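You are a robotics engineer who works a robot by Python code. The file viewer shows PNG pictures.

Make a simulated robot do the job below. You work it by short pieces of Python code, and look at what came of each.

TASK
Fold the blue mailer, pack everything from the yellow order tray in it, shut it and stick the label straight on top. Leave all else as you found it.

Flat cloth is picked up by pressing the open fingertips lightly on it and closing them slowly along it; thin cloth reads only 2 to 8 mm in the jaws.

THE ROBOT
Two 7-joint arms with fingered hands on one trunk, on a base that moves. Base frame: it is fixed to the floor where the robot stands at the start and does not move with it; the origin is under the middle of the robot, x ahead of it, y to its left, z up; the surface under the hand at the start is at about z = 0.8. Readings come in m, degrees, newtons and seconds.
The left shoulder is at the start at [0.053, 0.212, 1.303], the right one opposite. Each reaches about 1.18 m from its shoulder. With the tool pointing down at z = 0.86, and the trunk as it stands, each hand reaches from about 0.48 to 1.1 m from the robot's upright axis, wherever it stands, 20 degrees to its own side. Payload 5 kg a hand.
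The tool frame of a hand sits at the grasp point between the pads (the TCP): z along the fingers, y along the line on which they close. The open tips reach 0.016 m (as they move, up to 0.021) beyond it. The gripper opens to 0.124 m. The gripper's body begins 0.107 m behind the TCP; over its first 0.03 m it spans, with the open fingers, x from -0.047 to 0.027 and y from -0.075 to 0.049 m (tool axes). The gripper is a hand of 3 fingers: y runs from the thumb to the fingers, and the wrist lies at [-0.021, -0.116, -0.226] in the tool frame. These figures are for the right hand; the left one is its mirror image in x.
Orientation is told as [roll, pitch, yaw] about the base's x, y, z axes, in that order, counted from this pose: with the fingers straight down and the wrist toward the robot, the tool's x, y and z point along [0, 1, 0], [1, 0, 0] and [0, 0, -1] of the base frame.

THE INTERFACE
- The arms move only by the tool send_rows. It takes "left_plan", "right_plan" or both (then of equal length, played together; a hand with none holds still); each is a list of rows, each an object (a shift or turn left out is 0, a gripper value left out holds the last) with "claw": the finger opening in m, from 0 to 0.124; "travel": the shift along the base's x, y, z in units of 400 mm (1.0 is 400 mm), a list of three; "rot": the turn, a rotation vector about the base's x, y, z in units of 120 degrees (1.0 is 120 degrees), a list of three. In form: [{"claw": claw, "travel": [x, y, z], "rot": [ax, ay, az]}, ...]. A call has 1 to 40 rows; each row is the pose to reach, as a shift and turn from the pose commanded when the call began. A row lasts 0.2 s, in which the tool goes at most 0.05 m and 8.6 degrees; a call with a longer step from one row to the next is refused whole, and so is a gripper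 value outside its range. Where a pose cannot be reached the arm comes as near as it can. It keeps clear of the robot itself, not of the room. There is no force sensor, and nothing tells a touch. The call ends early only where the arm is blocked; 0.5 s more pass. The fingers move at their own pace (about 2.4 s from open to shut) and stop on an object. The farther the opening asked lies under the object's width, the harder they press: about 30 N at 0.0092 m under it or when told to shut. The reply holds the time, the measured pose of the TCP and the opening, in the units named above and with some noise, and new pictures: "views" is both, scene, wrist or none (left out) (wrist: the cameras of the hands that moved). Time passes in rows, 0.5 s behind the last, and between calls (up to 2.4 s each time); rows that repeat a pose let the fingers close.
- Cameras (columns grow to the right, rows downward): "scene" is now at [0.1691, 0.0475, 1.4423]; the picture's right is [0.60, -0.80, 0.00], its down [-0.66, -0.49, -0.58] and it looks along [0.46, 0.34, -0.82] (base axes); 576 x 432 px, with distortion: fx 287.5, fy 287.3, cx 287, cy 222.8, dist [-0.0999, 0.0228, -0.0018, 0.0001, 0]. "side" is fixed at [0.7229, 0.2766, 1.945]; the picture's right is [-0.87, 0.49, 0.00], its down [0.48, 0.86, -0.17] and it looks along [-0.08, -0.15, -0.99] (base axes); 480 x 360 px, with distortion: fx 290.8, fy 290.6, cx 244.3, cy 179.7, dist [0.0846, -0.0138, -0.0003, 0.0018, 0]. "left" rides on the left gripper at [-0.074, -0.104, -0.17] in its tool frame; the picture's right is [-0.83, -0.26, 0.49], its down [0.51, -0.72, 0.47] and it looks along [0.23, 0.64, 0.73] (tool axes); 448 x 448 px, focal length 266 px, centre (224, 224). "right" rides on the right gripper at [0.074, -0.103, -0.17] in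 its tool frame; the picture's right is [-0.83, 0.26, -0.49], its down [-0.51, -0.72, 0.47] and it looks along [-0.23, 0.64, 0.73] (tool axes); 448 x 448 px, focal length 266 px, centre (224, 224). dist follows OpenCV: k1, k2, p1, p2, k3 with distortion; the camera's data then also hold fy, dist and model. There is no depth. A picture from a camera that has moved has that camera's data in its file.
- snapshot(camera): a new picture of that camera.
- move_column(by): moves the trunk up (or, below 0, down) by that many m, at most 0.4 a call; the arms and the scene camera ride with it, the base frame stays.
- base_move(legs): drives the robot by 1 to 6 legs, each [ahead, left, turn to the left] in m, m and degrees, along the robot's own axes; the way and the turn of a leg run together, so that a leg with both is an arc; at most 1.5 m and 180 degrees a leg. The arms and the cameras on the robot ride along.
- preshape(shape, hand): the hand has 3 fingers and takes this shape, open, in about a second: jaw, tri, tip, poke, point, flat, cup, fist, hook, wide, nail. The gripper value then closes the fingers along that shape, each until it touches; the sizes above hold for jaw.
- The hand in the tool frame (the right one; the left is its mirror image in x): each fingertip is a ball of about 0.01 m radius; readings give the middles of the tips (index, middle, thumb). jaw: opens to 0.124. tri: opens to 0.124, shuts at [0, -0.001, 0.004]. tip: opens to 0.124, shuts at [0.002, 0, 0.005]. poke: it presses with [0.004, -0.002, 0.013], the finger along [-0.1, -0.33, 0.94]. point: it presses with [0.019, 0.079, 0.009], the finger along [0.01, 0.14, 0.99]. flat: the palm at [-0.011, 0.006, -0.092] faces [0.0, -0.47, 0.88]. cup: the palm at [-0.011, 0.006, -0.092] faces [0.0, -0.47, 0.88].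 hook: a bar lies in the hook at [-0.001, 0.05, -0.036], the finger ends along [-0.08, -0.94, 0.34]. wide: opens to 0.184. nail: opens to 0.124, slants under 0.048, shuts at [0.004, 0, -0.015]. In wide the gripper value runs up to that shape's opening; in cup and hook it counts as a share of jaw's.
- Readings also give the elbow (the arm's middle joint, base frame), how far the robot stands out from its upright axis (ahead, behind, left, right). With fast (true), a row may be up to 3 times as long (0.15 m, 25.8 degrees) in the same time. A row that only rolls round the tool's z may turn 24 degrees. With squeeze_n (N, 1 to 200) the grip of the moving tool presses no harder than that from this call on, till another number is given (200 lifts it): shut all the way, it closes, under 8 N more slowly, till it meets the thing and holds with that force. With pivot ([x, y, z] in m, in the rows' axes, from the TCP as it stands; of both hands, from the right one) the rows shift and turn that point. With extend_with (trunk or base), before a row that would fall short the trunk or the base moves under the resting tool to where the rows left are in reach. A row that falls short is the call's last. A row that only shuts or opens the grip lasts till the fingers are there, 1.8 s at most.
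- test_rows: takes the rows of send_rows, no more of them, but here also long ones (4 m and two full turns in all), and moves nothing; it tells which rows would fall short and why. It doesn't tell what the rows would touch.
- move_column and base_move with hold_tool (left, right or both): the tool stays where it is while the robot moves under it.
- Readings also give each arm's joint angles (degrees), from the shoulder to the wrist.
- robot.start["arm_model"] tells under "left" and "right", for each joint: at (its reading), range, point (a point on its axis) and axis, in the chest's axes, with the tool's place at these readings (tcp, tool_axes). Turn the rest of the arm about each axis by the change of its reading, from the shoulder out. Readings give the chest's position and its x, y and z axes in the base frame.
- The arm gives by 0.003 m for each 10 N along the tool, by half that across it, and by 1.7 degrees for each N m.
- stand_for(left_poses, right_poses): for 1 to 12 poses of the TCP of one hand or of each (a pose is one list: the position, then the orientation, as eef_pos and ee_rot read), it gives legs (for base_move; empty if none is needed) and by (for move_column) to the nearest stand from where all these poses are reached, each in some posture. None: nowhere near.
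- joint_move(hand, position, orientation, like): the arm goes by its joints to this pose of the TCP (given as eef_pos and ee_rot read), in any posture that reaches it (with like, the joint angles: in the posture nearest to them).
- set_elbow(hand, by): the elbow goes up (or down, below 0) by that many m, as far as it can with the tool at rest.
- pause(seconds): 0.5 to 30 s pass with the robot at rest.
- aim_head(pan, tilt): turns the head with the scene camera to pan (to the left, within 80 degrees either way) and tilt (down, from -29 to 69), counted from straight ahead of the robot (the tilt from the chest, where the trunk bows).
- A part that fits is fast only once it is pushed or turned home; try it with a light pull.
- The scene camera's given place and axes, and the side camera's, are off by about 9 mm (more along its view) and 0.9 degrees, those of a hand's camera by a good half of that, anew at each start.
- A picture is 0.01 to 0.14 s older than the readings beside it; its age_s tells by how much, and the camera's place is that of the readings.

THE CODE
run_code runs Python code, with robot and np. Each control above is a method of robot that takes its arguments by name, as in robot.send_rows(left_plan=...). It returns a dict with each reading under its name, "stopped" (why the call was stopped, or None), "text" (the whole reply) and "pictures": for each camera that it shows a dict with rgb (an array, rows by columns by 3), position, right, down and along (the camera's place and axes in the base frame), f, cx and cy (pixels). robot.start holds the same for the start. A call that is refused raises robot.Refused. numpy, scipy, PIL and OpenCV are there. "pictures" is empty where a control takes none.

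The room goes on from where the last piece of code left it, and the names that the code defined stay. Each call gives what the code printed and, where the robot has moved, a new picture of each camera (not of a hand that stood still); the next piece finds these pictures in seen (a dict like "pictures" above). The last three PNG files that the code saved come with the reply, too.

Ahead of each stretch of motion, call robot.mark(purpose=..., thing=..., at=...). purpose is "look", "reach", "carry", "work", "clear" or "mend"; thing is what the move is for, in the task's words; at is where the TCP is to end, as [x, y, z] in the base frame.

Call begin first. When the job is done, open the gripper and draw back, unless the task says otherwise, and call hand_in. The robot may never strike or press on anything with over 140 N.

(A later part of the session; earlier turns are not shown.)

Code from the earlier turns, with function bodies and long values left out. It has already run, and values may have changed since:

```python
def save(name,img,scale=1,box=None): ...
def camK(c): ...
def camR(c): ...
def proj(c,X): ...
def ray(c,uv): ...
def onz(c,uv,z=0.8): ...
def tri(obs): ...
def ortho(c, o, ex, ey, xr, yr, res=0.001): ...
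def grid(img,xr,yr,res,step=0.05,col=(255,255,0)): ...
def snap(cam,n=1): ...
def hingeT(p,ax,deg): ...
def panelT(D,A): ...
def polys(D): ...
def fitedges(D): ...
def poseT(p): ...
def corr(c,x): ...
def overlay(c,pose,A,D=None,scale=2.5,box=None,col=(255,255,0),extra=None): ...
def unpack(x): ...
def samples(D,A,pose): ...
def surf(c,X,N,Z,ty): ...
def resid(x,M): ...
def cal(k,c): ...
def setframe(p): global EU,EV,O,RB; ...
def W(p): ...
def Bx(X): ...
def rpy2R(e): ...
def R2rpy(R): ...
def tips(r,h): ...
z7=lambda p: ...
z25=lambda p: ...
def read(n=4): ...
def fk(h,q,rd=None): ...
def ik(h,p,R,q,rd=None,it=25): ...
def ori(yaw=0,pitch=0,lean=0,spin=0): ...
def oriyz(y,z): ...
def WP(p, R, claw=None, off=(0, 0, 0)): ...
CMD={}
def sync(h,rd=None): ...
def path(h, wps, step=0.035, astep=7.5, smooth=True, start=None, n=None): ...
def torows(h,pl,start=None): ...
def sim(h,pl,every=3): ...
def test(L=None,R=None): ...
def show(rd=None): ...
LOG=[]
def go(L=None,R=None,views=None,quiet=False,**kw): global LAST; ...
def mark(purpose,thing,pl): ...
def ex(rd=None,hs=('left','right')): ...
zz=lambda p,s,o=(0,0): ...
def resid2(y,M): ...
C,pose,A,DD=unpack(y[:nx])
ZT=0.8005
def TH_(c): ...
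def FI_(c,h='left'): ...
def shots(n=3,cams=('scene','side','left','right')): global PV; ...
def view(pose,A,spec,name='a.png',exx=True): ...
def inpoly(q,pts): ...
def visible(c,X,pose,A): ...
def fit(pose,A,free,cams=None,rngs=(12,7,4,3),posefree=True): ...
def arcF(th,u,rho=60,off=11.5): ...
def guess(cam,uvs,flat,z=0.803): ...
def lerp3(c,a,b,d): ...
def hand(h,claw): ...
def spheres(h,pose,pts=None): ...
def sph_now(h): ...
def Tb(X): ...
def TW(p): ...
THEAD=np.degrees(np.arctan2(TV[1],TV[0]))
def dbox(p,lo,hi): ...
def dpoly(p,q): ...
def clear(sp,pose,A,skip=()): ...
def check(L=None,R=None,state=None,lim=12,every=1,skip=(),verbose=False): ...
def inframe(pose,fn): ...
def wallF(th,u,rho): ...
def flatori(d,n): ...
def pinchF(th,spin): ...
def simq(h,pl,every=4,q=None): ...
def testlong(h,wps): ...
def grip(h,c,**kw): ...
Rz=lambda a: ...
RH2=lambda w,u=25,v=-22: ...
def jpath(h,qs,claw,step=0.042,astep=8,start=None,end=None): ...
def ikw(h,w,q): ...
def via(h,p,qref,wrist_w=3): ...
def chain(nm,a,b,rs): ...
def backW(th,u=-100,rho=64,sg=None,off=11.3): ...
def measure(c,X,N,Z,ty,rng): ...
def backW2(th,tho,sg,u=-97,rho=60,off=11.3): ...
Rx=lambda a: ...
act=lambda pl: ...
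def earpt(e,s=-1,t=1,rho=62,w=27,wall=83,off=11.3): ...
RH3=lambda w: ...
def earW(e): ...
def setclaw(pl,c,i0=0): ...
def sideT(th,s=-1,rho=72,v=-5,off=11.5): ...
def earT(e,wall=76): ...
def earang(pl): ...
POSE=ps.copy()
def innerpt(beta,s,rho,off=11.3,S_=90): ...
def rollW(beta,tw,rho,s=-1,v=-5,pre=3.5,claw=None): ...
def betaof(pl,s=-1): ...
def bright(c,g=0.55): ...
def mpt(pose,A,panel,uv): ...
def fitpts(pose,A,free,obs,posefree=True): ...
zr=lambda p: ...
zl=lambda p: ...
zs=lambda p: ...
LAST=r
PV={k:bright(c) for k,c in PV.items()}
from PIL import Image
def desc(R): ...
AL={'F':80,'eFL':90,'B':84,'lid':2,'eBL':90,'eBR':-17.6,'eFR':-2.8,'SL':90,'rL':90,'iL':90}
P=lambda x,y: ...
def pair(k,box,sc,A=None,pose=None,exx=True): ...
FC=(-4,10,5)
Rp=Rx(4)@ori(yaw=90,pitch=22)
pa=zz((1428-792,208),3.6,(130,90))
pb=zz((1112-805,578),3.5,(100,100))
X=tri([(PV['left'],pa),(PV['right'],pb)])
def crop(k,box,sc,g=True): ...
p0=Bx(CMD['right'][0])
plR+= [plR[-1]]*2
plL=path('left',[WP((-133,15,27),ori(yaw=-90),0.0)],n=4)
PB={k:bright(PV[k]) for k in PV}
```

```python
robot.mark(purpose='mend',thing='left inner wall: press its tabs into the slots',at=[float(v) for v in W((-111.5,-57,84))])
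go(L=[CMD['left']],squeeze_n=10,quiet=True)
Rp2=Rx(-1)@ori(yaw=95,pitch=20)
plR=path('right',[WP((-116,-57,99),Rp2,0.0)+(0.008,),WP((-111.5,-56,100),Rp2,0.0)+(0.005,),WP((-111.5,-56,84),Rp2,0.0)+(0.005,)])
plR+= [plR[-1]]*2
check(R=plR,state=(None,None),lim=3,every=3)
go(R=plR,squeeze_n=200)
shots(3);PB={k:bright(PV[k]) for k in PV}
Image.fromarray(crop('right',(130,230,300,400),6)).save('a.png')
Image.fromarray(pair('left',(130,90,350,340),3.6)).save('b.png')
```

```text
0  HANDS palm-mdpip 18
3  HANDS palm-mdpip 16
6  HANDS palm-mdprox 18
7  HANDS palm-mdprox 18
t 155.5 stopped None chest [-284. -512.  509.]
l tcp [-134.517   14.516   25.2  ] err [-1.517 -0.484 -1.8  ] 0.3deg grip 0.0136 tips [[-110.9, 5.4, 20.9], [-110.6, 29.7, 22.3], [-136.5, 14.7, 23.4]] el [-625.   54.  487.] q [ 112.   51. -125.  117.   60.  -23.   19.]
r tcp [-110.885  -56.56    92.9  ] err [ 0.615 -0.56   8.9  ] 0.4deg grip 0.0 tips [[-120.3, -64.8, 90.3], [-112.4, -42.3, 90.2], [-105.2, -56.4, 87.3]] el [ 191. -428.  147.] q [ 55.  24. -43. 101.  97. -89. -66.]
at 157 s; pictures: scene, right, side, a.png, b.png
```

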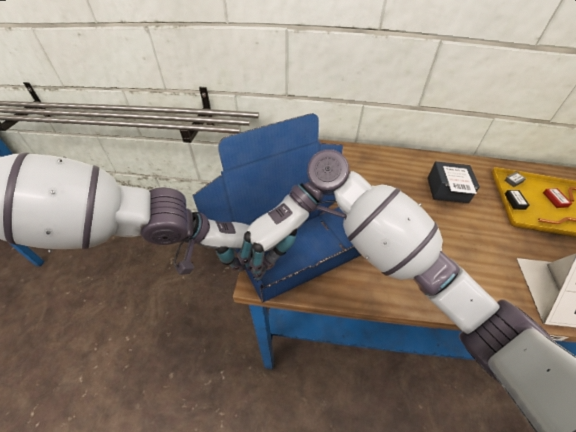

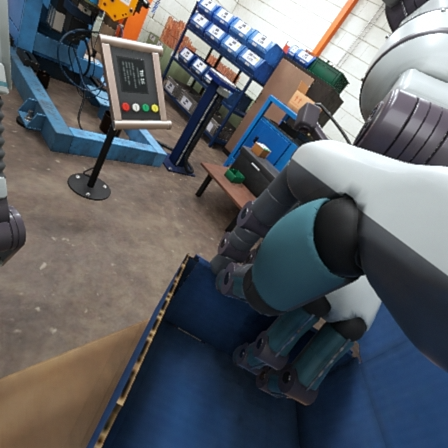

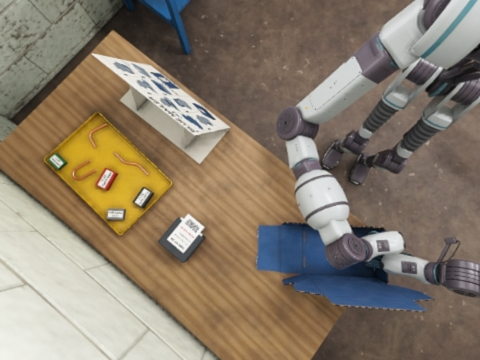

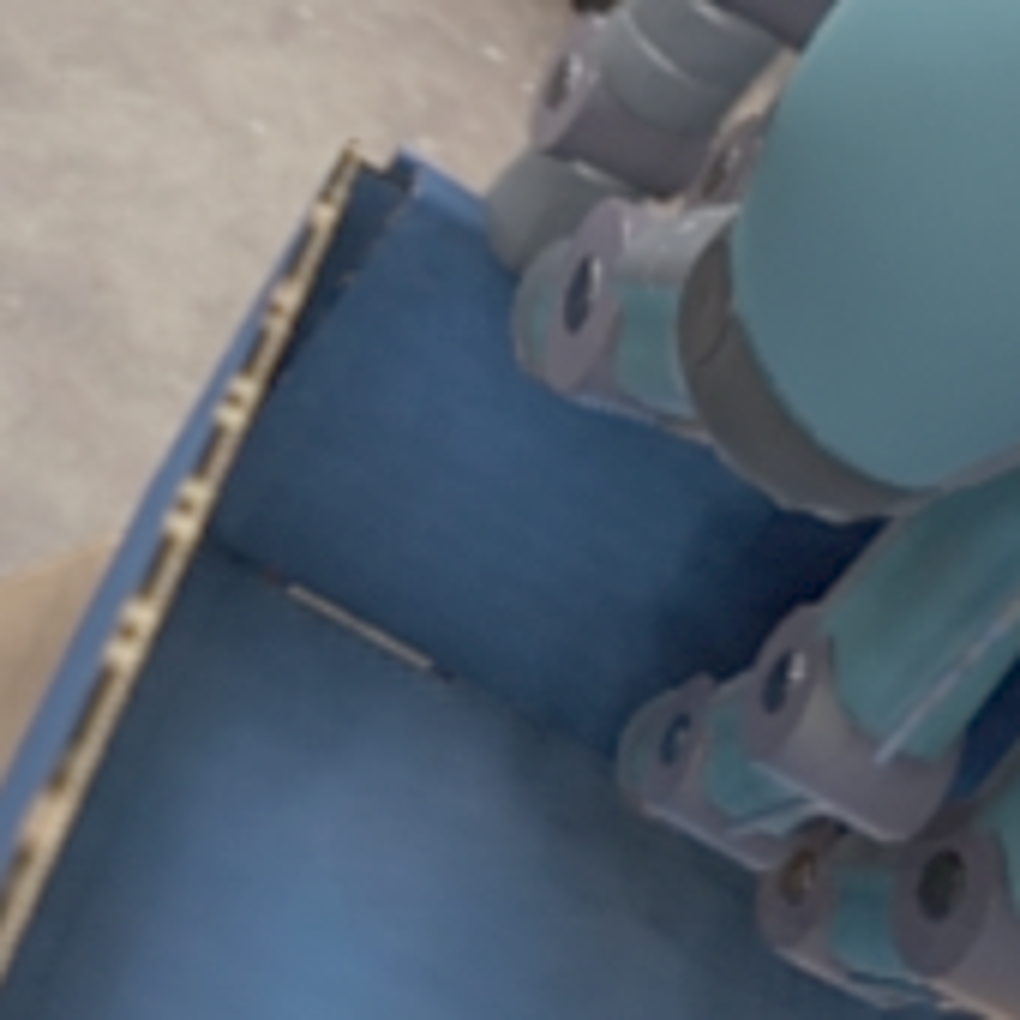

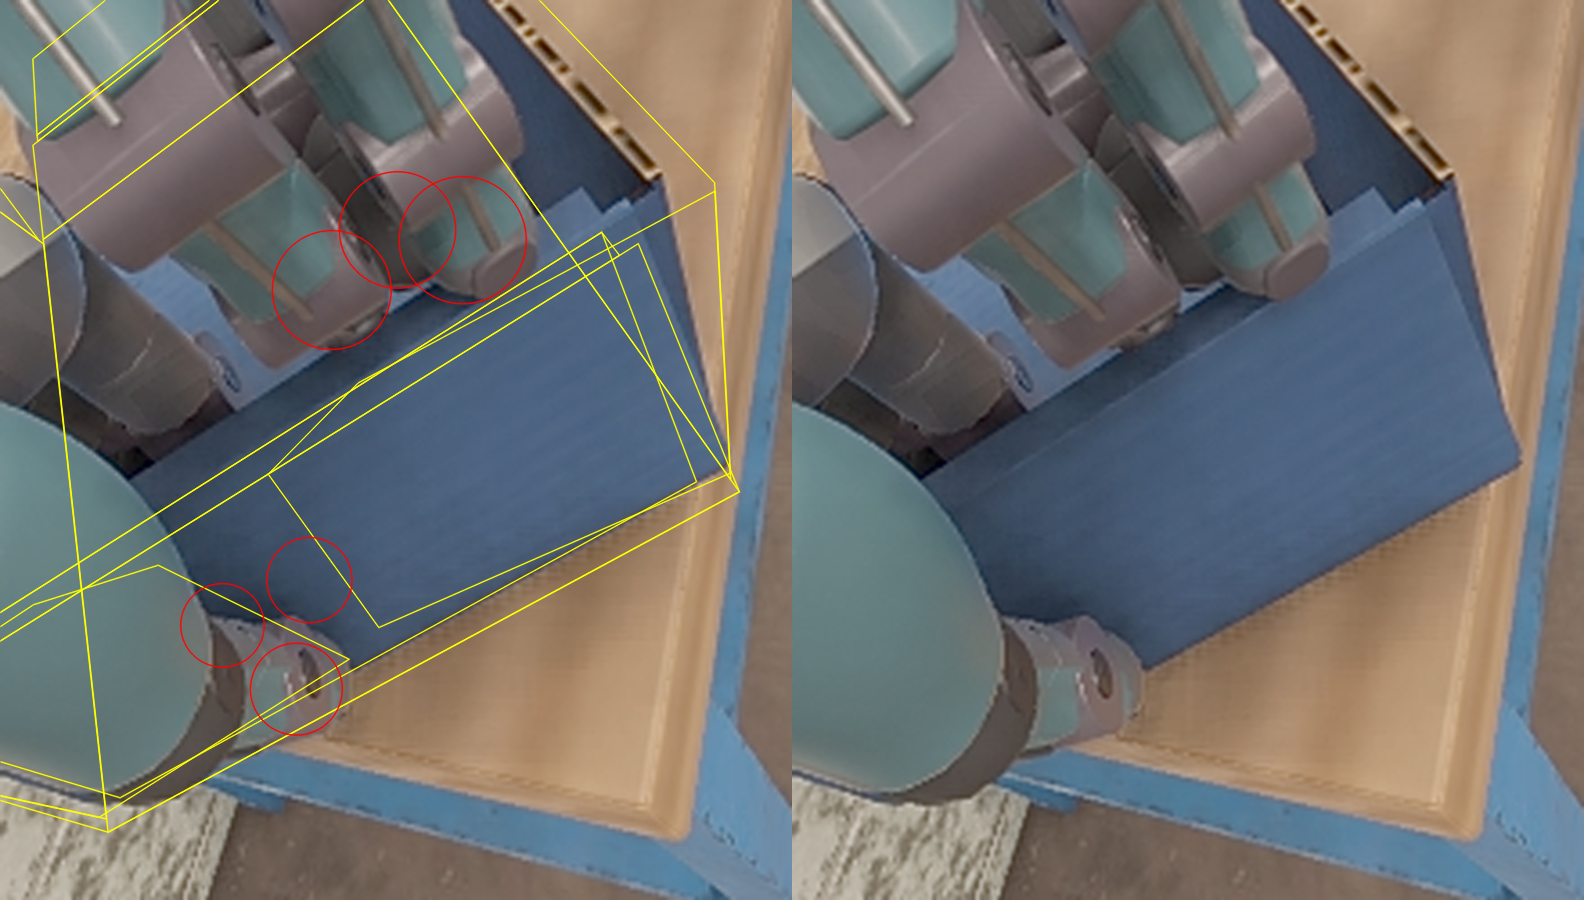

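```python
print(LOG[-1]['text'][:80],'...',LOG[-1]['text'][-150:])
AL=dict(AL,F=85)
POSE=POSE.copy();POSE[:2]=W((8.5,0,0))[:2];setframe(POSE)
ps,A1=fit(POSE,AL,['F','B','lid','eFR','eBR'],cams=['scene','side','left'])
view(ps,A1,[('scene',3.5,(180,100,420,320)),('side',4.5,(240,190,440,330))],'a.png')
print(Tb(ps[:3]))
```

```text
t: 155.5
left_eef_pos: [0.3464, 0.6018, 0.8257]
left_ee_rot: [-0.1, -0.1, -31.4] ... tion: [-0.0571, 0.2316, 1.3097]
chest axes: [[0.802, 0.4807, -0.3545], [-0.5141, 0.8578, 0.0002], [0.3042, 0.182, 0.9351]]
head pan, tilt: [0.0, 50.1]
[89, 121, 23] rms 0.49 centre [ 0.512 -5.715  1.5  ] heading 59.2 {'F': 91.6, 'eFL': 90.0, 'B': 82.6, 'lid': 2.6, 'eBL': 90.0, 'eBR': -20.8, 'eFR': -2.8, 'SL': 90.0, 'rL': 90.0, 'iL': 90.0}
[132.228 141.929   1.5  ]
at 157 s; pictures: a.png
```

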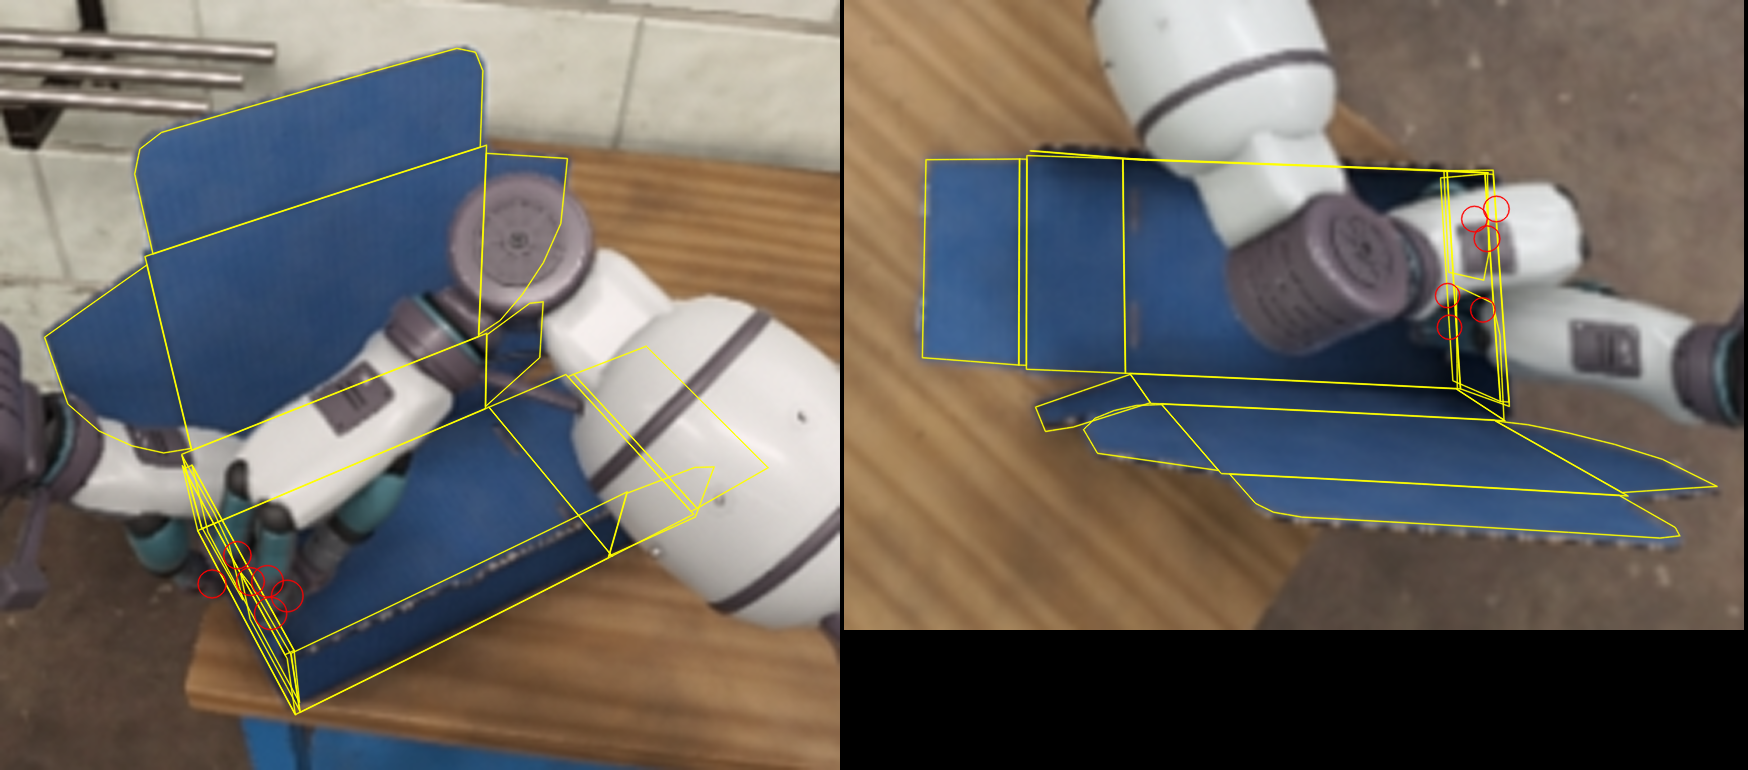

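```python
POSE[:2]=W((0,-1.5,0))[:2];POSE[3]=58.7;setframe(POSE)
AL=dict(AL,F=85,B=83.5,eBR=-20)
PN=np.r_[TW((210,120,0))[:2],0.802,THEAD-30]
RE=lambda:ori(yaw=76,pitch=45)
wWait=inframe(PN,lambda:WP((275,50,125),RE(),0.0))
plR=path('right',[WP((-112,-55,108),CMD['right'][1],0.0)+(0.02,),WP((-50,-60,135),ori(yaw=80,pitch=22),0.0),wWait],step=0.042)
plL0=setclaw(path('left',[WP((-134,16,36),ori(yaw=-90),0.045)],n=4),0.045)
plL0=[CMD['left']]*1+plL0
test(L=plL0,R=plR);check(L=plL0,R=plR,state=(POSE,AL),lim=8,verbose=3,skip=('tip',))
plL1=path('left',[WP((-133,12,85),ori(yaw=-90),0.045),WP((-118,-5,118),ori(yaw=-78),0.045),WP((-30,-80,118),ori(yaw=-15),0.04),WP((-5,-93,90),ori(yaw=0,pitch=3),0.036),WP((-5,-91,52),ori(yaw=0,pitch=4),0.03)+(0.025,)],start=plL0[-1],astep=8.3)
print(len(plL1));test(L=plL0+plL1)
check(L=plL0+plL1,R=plR,state=(POSE,AL),lim=6,verbose=4,skip=('tip',))
```

```text
every row is in reach
left fingertips at the last pose, as now bent (base frame): [[0.369, 0.576, 0.832], [0.381, 0.597, 0.833], [0.351, 0.597, 0.835]]
right fingertips at the last pose, as now bent (base frame): [[0.472, 0.161, 0.928], [0.493, 0.142, 0.924], [0.477, 0.148, 0.925]]
0  l q[ 112   50 -126  117   61  -23   18] el[-412 -184  489] r q[ 56  24 -43 101  97 -89 -65] el[532 -86 153] l:ixdip-eFL 8 l:ixdip-eBL 1 l:ixdip-SL 5 l:ixdip-iL -2 HANDS palm-mdpip 17
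1  HANDS palm-mddip 16
2  HANDS palm-mddip 28
3  l q[ 112   50 -125  117   61  -23   19] el[-411 -182  491] r q[ 50  33 -33 109  98 -80 -58] el[ 612 -128  158]
6  l q[ 113   50 -125  117   61  -24   19] el[-410 -181  492] r q[ 33  43 -19 117  98 -64 -57] el[ 700 -232  160]
9  l q[ 113   50 -125  117   61  -24   19] el[-410 -181  492] r q[  9  48   1 124 102 -48 -60] el[ 757 -365  179]
12  l q[ 113   50 -125  117   61  -24   19] el[-410 -181  492] r q[-14  38  23 127 109 -40 -66] el[ 734 -519  180]
13  l q[ 113   50 -125  117   61  -24   19] el[-410 -181  492] r q[-18  33  29 127 111 -40 -69] el[ 708 -566  177]
14
left hand would fall short: row 18, 19 (row 18: the arm would meet the other arm; short by 0.004 m and 1.0 degrees; the last pose is in reach with the trunk moved by 0.05 m; with extend_with the robot looks for a place from which the rows are in reach)
left fingertips at the last pose, as now bent (base frame): [[0.428, 0.454, 0.85], [0.407, 0.466, 0.851], [0.406, 0.436, 0.85]]
0  l q[ 112   50 -126  117   61  -23   18] el[-412 -184  489] r q[ 56  24 -43 101  97 -89 -65] el[532 -86 153] l:ixdip-eBL 1 l:ixdip-SL 5 l:ixdip-iL -2 HANDS palm-mdpip 17
1  HANDS palm-mddip 16
2  HANDS palm-mddip 28
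4  l q[ 113   50 -125  117   61  -24   19] el[-410 -181  492] r q[ 45  37 -29 112  98 -75 -58] el[ 643 -159  156]
8  l q[ 110   51 -113  129   43  -47   56] el[-411 -183  486] r q[ 18  47  -6 122 101 -53 -58] el[ 744 -317  172]
12  l q[ 102   37 -105  131   34  -81   95] el[-337 -104  434] r q[-14  38  23 127 109 -40 -66] el[ 734 -519  180]
16  l q[  95   20 -100  123   38 -109  125] el[-212  -37  370] r q[-18  33  29 127 111 -40 -69] el[ 708 -566  177]
18  l q[  92   18 -103  118   34 -110  129] el[-196  -39  342] r q[-18  33  29 127 111 -40 -69] el[ 708 -566  177]
at 158 s; pictures: scene, side
```

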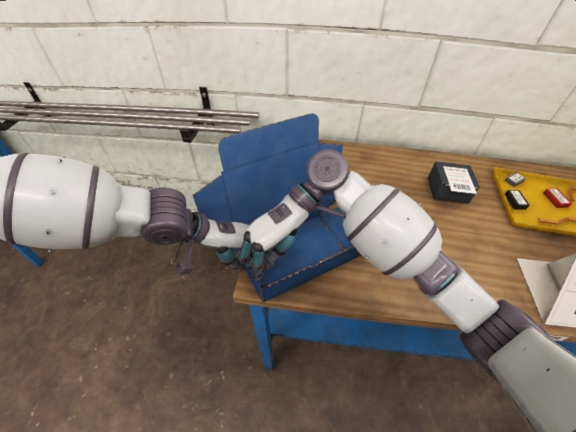

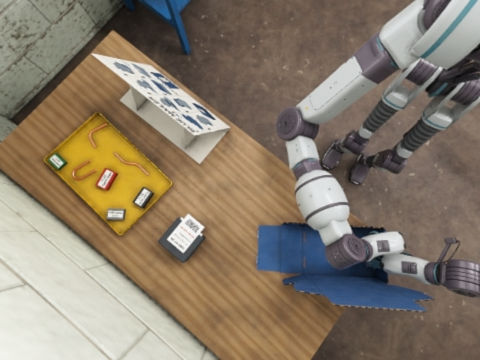

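```python
import copy
def shifted(rd,ahead=0,left=0,turn=0,up=0):
    rd=copy.copy(rd);x,y,hd=rd['robot x, y, heading'];t=np.radians(hd)
    d=np.array([ahead*np.cos(t)-left*np.sin(t),ahead*np.sin(t)+left*np.cos(t),up]);c=np.array([x,y,0]);Rr=Rz(turn)
    rd['chest position']=c+d+Rr@(np.array(rd['chest position'])-c);rd['chest axes']=(Rr@np.array(rd['chest axes']).T).T
    return rd
def chainq(h,named,q,rd):
    global LAST
    old=LAST;LAST=rd
    try:
        for n,pl in named:
            out=[]
            for i,(p,R,c) in enumerate(pl):
                q,e,pts=ik(h,p,R,q)
                out.append((q.copy(),e,pts))
            em=max(o[1] for o in out);Q=np.array([o[0] for o in out])
            print(h[0],n,len(pl),'end q',q.round().astype(int),'el',Tb(pts[3]).round().astype(int),'q4max %.0f q6 %.0f..%.0f'%(Q[:,3].max(),Q[:,5].min(),Q[:,5].max()),'ERR %.3f'%em if em>0.002 else '')
    finally: LAST=old
    return q
SP=28
wF=lambda F,w=52,c=0.0,u=-8:WP((u,-DD['b']-w/np.tan(np.radians(F)),w),pinchF(F,SP),c)
def leftplans(start):
    a=path('left',[WP((-133,12,85),ori(yaw=-90),0.045),WP((-122,-5,118),ori(yaw=-78,lean=-3),0.045),WP((-50,-80,120),Rz(-15)@pinchF(88,SP*.8),0.04),WP((-22,-94,92),pinchF(85,SP),0.036),wF(85,52,0.03)+(0.025,)],start=start,astep=8.3)
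    wl=[]
    for f in np.linspace(0,1,7)[1:]:
        pz=POSE+(PN-POSE)*f;wl.append(inframe(pz,lambda:wF(85+5*min(1,f*3),52)))
    b=path('left',wl,start=(a[-1][0],a[-1][1],0.0),step=0.02,astep=4)
    return a,b
def rightplans(start):
    R_=RE()
    E=lambda e,t:WP(earpt(e,1,t,60,42,84 if t>0 else 90,20),R_,0.0)
    a=path('right',[WP((215,160,45),R_,0.0)]+[E(e,1) for e in(-25,0,30,60,90,120,146)],start=start,step=0.028)
    b=path('right',[E(118,1),E(85,1),WP((205,0,42),R_,0),WP((245,-70,42),R_,0),WP((228,-122,42),R_,0)]+[E(e,-1) for e in(-10,20,50,80,115,146)],start=a[-1],step=0.03)
    TH=lambda c:TH_(c)
    c=path('right',[E(118,-1),E(85,-1),WP((190,-60,45),ori(yaw=80,pitch=52),0.03,TH_(0.03)),WP((215,-112,22),ori(yaw=86,pitch=70),0.09,TH_(0.09)),WP((222,-115,-22),ori(yaw=90,pitch=84),0.122,TH_(0.122)),WP((210,-45,-20),ori(yaw=90,pitch=90),0.122,TH_(0.122))],start=b[-1],step=0.035)
    d=path('right',[WP(sideT(th,1,72,v),ori(yaw=90,pitch=90),0.122,TH_(0.122)) for th,v in((0,-45),(20,-42),(45,-25),(70,-10),(89,-5))],start=c[-1],step=0.02)
    e=path('right',[WP((152,-5,65),ori(yaw=90,pitch=100),0.062,TH_(0.062))]+[rollW(b_,tw,60,s=1) for b_,tw in((30,62),(60,58),(90,52),(120,45))]+[WP((132,10,32),ori(yaw=90),0.03)],start=d[-1],step=0.02)
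    return [('rear',a),('front',b),('under',c),('raise',d),('roll',e)]
wWait=inframe(PN,lambda:WP((268,135,75),RE(),0.0))
plR=path('right',[WP((-112,-55,108),CMD['right'][1],0.0)+(0.02,),WP((-50,-60,135),ori(yaw=80,pitch=22),0.0),WP((130,-110,130),ori(yaw=45,pitch=35),0.0),wWait],step=0.042)
la,lb=leftplans(plL0[-1])
rp=inframe(PN,lambda:rightplans(plR[-1]))
for sh in((0,0,0),(-0.1,0,0),(-0.12,0,-12)):
    print(sh);rd=shifted(LAST,*sh)
    chainq('left',[('open',plL0),('regrip',la),('turn',lb)],np.array(LAST['left_joint angles']),rd)
    chainq('right',[('wait',plR)]+rp,np.array(LAST['right_joint angles']),rd)
```

```text
(0, 0, 0)
l open 5 end q [ 113   50 -125  117   61  -24   19] el [-410 -181  492] q4max 117 q6 -24..-23 
l regrip 15 end q [ 79  31 -99 128   4 -95 135] el [-285 -131  271] q4max 136 q6 -97..-25 
l turn 17 end q [ 110   40 -125  118   38  -17   82] el [-358 -119  477] q4max 130 q6 -90..-17 
r wait 14 end q [ -7  34  24 113 114 -44 -75] el [ 705 -492  144] q4max 114 q6 -89..-44 
r rear 11 end q [  1  32  -1 120  87 -25 -58] el [ 667 -452  107] q4max 122 q6 -43..-25 
r front 16 end q [ -6  29  -3 127  78 -23 -54] el [ 652 -508  110] q4max 134 q6 -35..-23 
r under 16 end q [  -4   10   17   99  149  -79 -115] el [ 524 -540   63] q4max 128 q6 -79..-21 
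r raise 7 end q [   1   12   14  108  146  -66 -108] el [ 529 -495   52] q4max 108 q6 -77..-66 
r roll 20 end q [ 28  57 -28 126  58 -59  -7] el [ 779 -261  233] q4max 129 q6 -78..-17 
(-0.1, 0, 0)
l open 5 end q [ 119   40 -132  102   92  -16   -6] el [-344 -220  531] q4max 102 q6 -16..-15 
l regrip 15 end q [  88   30 -102  117   12  -83  137] el [-268 -194  331] q4max 124 q6 -85..-18 
l turn 17 end q [ 120   29 -138  104   46   -2   84] el [-276 -163  546] q4max 119 q6 -79..-2 
r wait 14 end q [  8  37  15 104 110 -43 -71] el [ 721 -491  130] q4max 104 q6 -93..-43 
r rear 11 end q [ 15  32  -7 109  85 -26 -54] el [ 666 -452   92] q4max 112 q6 -43..-26 
r front 16 end q [  9  30  -8 118  74 -23 -46] el [ 660 -503   88] q4max 129 q6 -29..-21 
r under 16 end q [   7   11   15   92  146  -76 -113] el [ 529 -547   39] q4max 120 q6 -76..-21 
r raise 7 end q [  13   12   12   99  143  -64 -106] el [ 530 -496   35] q4max 99 q6 -74..-64 
r roll 20 end q [ 44  53 -37 113  63 -60 -12] el [ 758 -284  230] q4max 116 q6 -77..-26 
(-0.12, 0, -12)
l open 5 end q [ 122   55 -136  106   87  -16   -2] el [-349 -214  532] q4max 106 q6 -16..-15 
l regrip 15 end q [  92   42 -106  121   13  -84  144] el [-262 -157  370] q4max 128 q6 -85..-19 
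l turn 17 end q [ 121   44 -140  108   37   -4   90] el [-287 -154  541] q4max 122 q6 -79..-4 
r wait 14 end q [ 26  34  -3  97 103 -46 -68] el [ 702 -490  108] q4max 97 q6 -97..-46 
r rear 11 end q [ 29  24 -18 101  82 -33 -56] el [ 622 -465   69] q4max 105 q6 -46..-33 
r front 16 end q [ 22  23 -19 110  73 -31 -49] el [ 615 -519   59] q4max 124 q6 -35..-28 
r under 16 end q [  17   10    3   85  141  -77 -111] el [ 521 -549   30] q4max 114 q6 -77..-30 
r raise 7 end q [  24    9    0   91  138  -66 -104] el [ 516 -495   33] q4max 92 q6 -75..-66 
r roll 20 end q [ 57  38 -47 104  62 -65 -18] el [ 720 -315  197] q4max 108 q6 -78..-37
at 158 s; pictures: none, as the robot has not moved
```

```python
plL0=[CMD['left']]*2+setclaw(path('left',[WP((-133,16,38),ori(yaw=-90),0.045)],n=4),0.045)
test(L=plL0,R=plR);check(L=plL0,R=plR,state=(POSE,AL),lim=8,skip=('tip',))
mark('clear','left side wall of the blue mailer',plR)
go(L=plL0,R=plR,squeeze_n=200)
shots(3);PB={k:bright(PV[k]) for k in PV}
ps,A1=fit(POSE,AL,['F','B','lid','eFR','eBR'],cams=['scene','side','left'])
Image.fromarray(np.hstack([crop('scene',(210,200,330,310),7),crop('side',(320,210,430,320),7)])).save('a.png')
view(ps,A1,[('scene',3.5,(180,100,420,320)),('side',4.5,(240,190,440,330))],'b.png')
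```

```text
every row is in reach
left fingertips at the last pose, as now bent (base frame): [[0.369, 0.576, 0.834], [0.382, 0.596, 0.835], [0.352, 0.597, 0.837]]
right fingertips at the last pose, as now bent (base frame): [[0.557, 0.156, 0.878], [0.578, 0.138, 0.874], [0.562, 0.143, 0.875]]
0  l:ixdip-eFL 8 l:ixdip-eBL 1 l:ixdip-SL 5 l:ixdip-iL -2 HANDS palm-mdpip 17
1  l:ixdip-eFL 8 l:ixdip-eBL 1 l:ixdip-SL 5 l:ixdip-iL -2 HANDS palm-mddip 17
2  HANDS palm-mddip 32
t 161.5 stopped None chest [-295. -506.  510.]
l tcp [-133.145   15.497   36.2  ] err [-0.145 -0.503 -1.8  ] 0.2deg grip 0.0459 tips [[-100.0, 7.5, 31.6], [-101.0, 29.9, 31.4], [-166.1, 14.9, 33.0]] el [-628.   62.  489.] q [ 112.   50. -124.  118.   60.  -24.   20.]
r tcp [ 280.967 -259.837   76.7  ] err [1.158 1.104 1.7  ] 0.1deg grip 0.0 tips [[270.0, -251.3, 77.8], [294.9, -256.5, 75.5], [280.1, -260.2, 75.5]] el [  75. -850.  139.] q [ -6.  34.  24. 113. 113. -45. -74.]
[177, 115, 86] rms 0.50 centre [5.273 3.81  1.5  ] heading 58.4 {'F': 86.0, 'eFL': 90.0, 'B': 85.0, 'lid': 0.9, 'eBL': 90.0, 'eBR': -19.4, 'eFR': 0.8, 'SL': 90.0, 'rL': 90.0, 'iL': 90.0}
at 162 s; pictures: scene, right, left, side, a.png, b.png
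```

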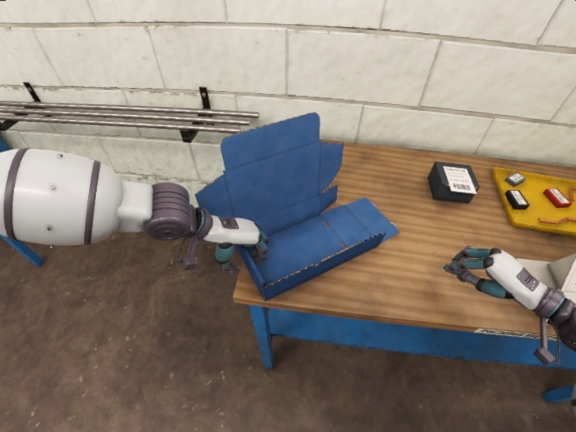

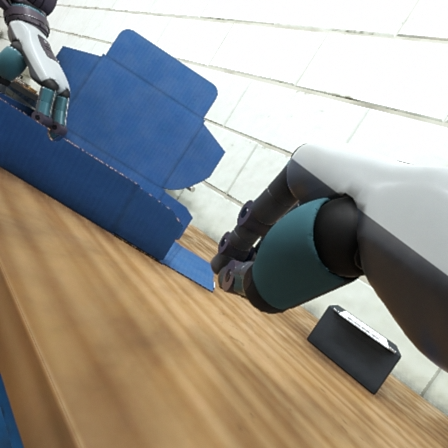

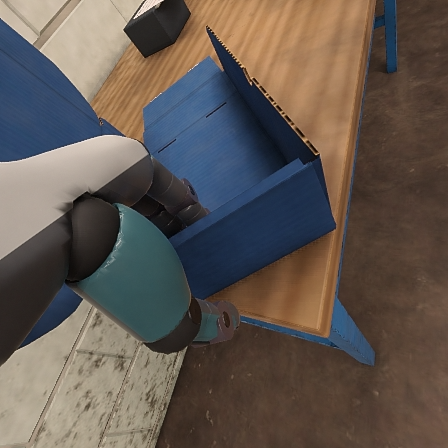

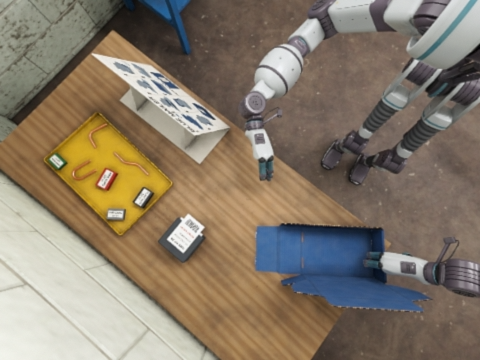

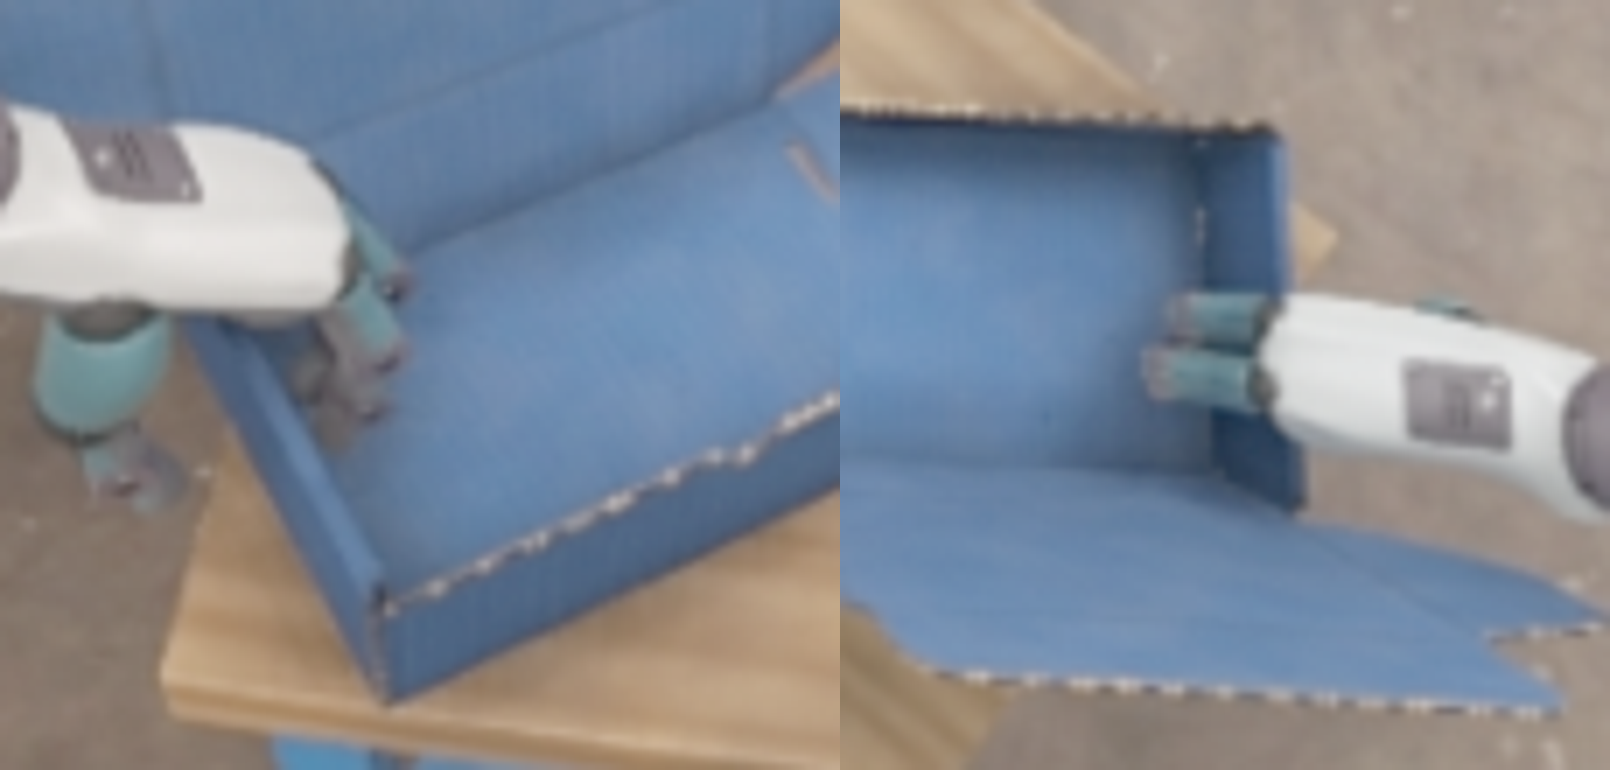

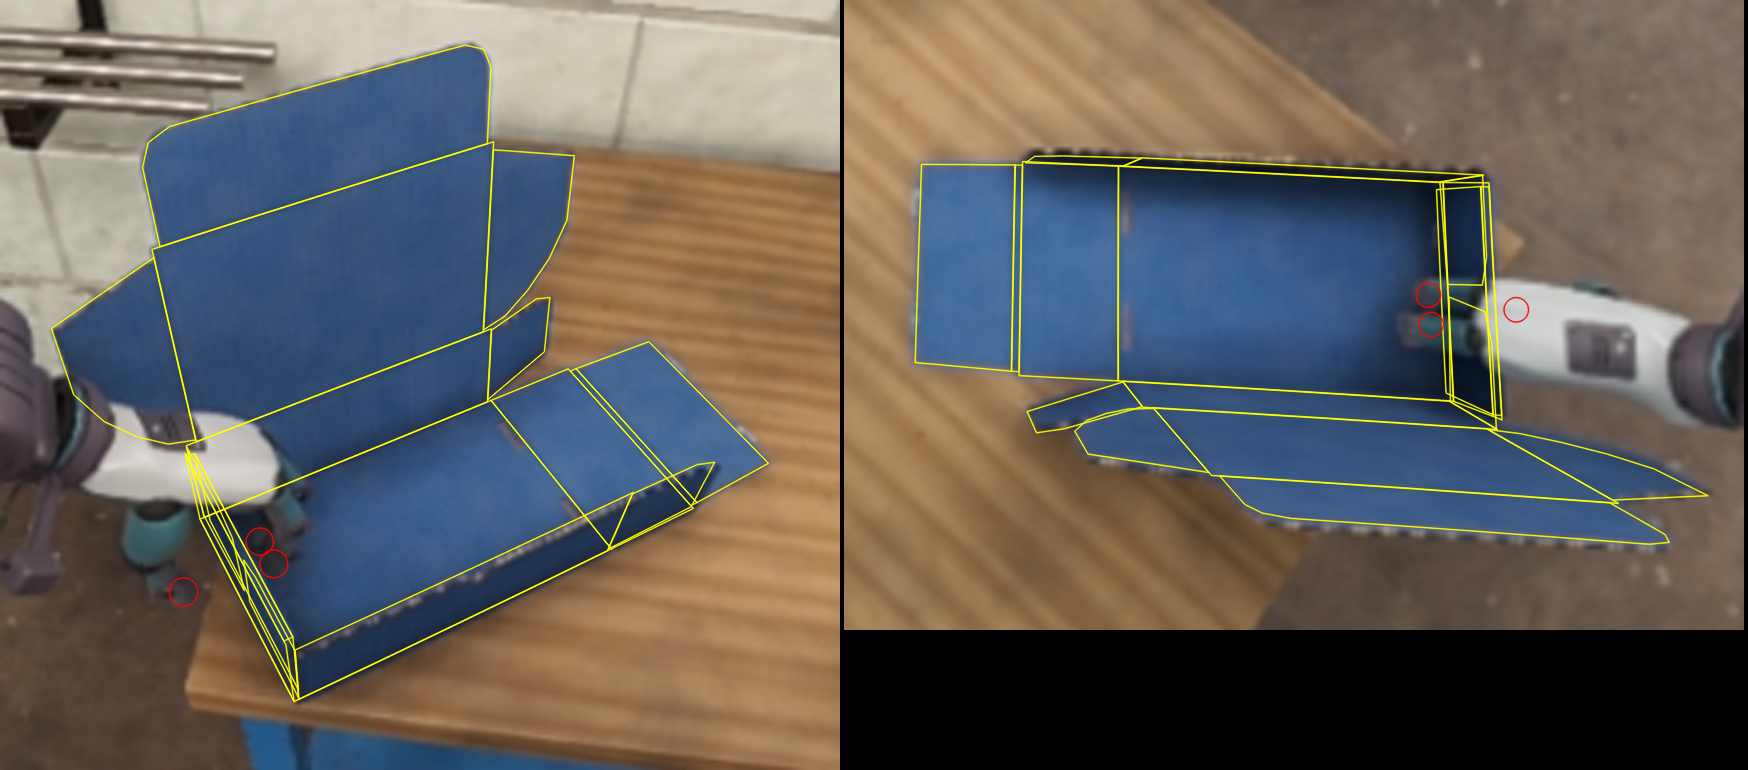

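```python
POSE[:2]=W((4.5,2,0))[:2];POSE[3]=58.5;setframe(POSE);AL=dict(AL,F=85,B=85,lid=1,eFR=0)
la,lb=leftplans(CMD['left'])
la=la+[(la[-1][0],la[-1][1],0.0)]
test(L=la);check(L=la,state=(POSE,AL),lim=5,skip=())
mark('reach','front wall of the blue mailer',la)
```

```text
every row is in reach
left fingertips at the last pose, as now bent (base frame): [[0.435, 0.462, 0.855], [0.417, 0.473, 0.844], [0.394, 0.411, 0.847]]
15  l:ixtip-F -1
at 162 s; pictures: scene, side
```

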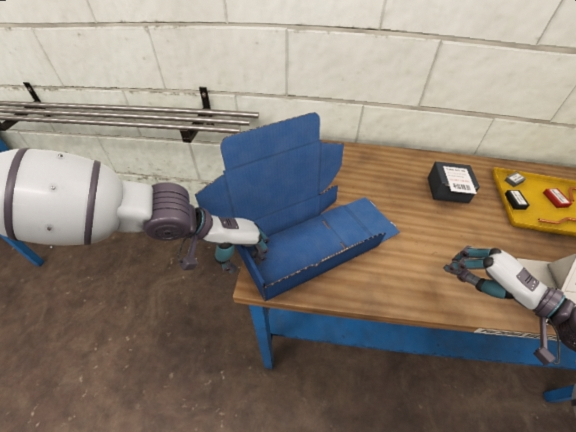

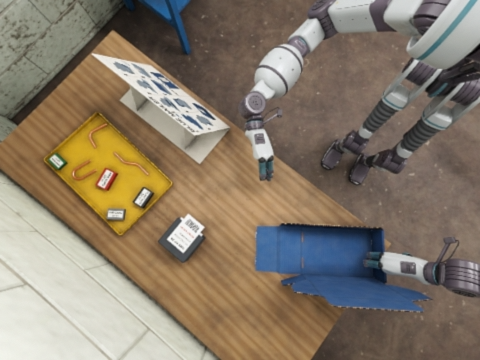

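```python
go(L=la)
shots(3);PB={k:bright(PV[k]) for k in PV}
ps,A1=fit(POSE,AL,['F','B','lid','eFR','eBR'],cams=['scene','side','right'])
view(ps,A1,[('scene',3.5,(180,100,420,320)),('side',4.5,(240,190,440,330))],'b.png')
```

```text
t 166.8 stopped None chest [-298. -510.  510.]
l tcp [ -8.678 -92.058  52.2  ] err [-0.678 -1.132  0.2  ] 0.2deg grip 0.0004 tips [[-1.7, -84.0, 52.8], [-20.3, -83.6, 41.3], [-7.0, -101.6, 47.8]] el [-502.   25.  269.] q [ 79.  31. -99. 128.   3. -95. 135.]
r tcp [ 277.662 -259.993   75.6  ] err [1.438 1.985 0.6  ] 0.1deg grip 0.0 tips [[266.7, -251.4, 76.7], [291.6, -256.6, 74.4], [276.8, -260.4, 74.4]] el [  75. -851.  138.] q [ -6.  33.  24. 113. 113. -45. -74.]
[191, 143, 132] rms 0.52 centre [-0.373 -0.841  1.5  ] heading 58.5 {'F': 81.8, 'eFL': 90.0, 'B': 84.2, 'lid': 1.4, 'eBL': 90.0, 'eBR': -19.3, 'eFR': 2.6, 'SL': 90.0, 'rL': 90.0, 'iL': 90.0}
at 167 s; pictures: scene, left, side, b.png
```

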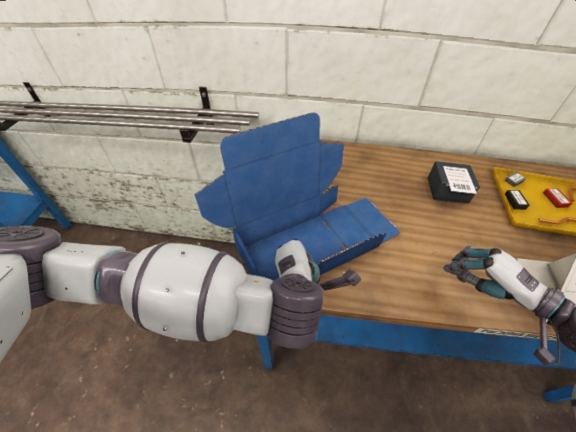

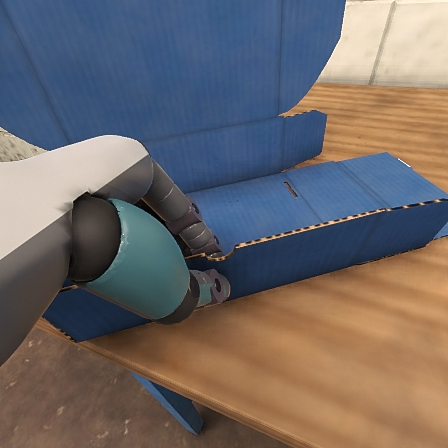

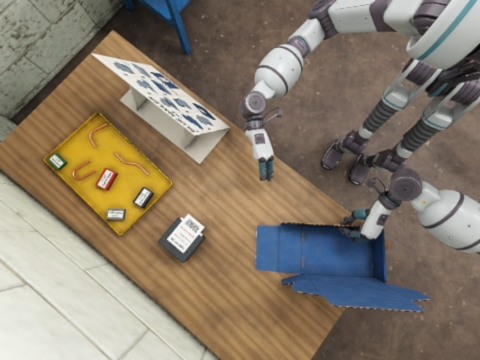

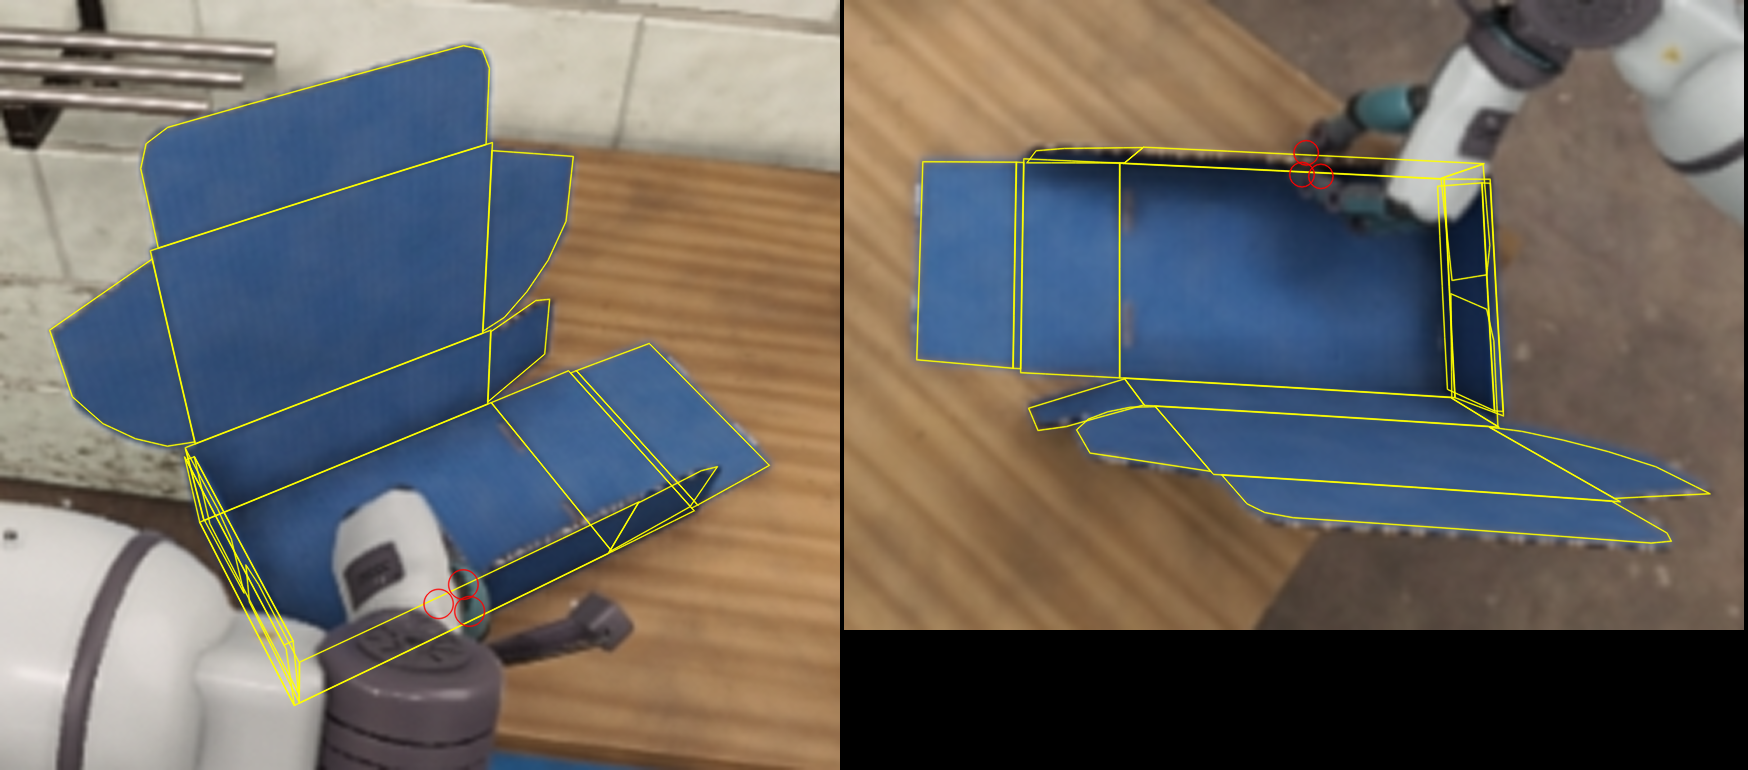

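```python
POSE[:2]=W((-0.3,-1,0))[:2];setframe(POSE)
wl=[]
for f in np.linspace(0,1,7)[1:]:
    pz=POSE+(PN-POSE)*f;pz[3]-=2*f
    wl.append(inframe(pz,lambda:wF(85+5*min(1,f*3),53)))
lb=path('left',wl,step=0.02,astep=4.5)
print(len(lb));test(L=lb)
check(L=lb,state=lambda i:(POSE+(PN-POSE)*(i+1)/len(lb),dict(AL,F=88)),lim=8,skip=('tip',),verbose=5)
mark('carry','blue mailer',lb)
go(L=lb)
shots(3);PB={k:bright(PV[k]) for k in PV}
view(PN,dict(AL,F=89),[('scene',3,(180,100,460,380)),('side',4.5,(220,140,420,320))],'b.png')
```

```text
16
every row is in reach
left fingertips at the last pose, as now bent (base frame): [[0.389, 0.443, 0.853], [0.392, 0.462, 0.843], [0.373, 0.452, 0.851]]
0  l q[  80   33 -100  129    4  -90  133] el[-298 -134  280]
1  l:thip-F 8
2  l:thip-F 7
3  l:thip-F 6
4  l:thip-F 4
5  l q[  86   42 -103  130   12  -65  119] el[-357 -159  335] l:thip-F 4
6  l:thip-F 4
7  l:thip-F 4
8  l:thip-F 4
9  l:thip-F 4
10  l q[  95   45 -110  126   22  -41  101] el[-382 -162  391] l:thip-F 4
11  l:thip-F 3
12  l:thip-F 4
13  l:thip-F 4
14  l:thip-F 4
15  l q[ 112   39 -127  118   41  -15   79] el[-354 -111  489] l:thip-F 4
t 170.5 stopped None chest [-298. -509.  510.]
l tcp [-37.425 -93.611  51.6  ] err [ 0.067 -0.267 -1.4  ] 0.4deg grip 0.0 tips [[-27.3, -97.1, 51.4], [-36.1, -79.8, 40.3], [-47.3, -98.6, 49.0]] el [-547.   80.  484.] q [ 111.   40. -127.  118.   40.  -16.   80.]
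r tcp [ 277.825 -258.96    75.6  ] err [1.3   2.018 0.6  ] 0.1deg grip 0.0 tips [[266.9, -250.4, 76.7], [291.7, -255.5, 74.4], [277.0, -259.3, 74.4]] el [  76. -850.  138.] q [ -6.  33.  24. 113. 113. -45. -74.]
at 171 s; pictures: scene, left, side, b.png
```

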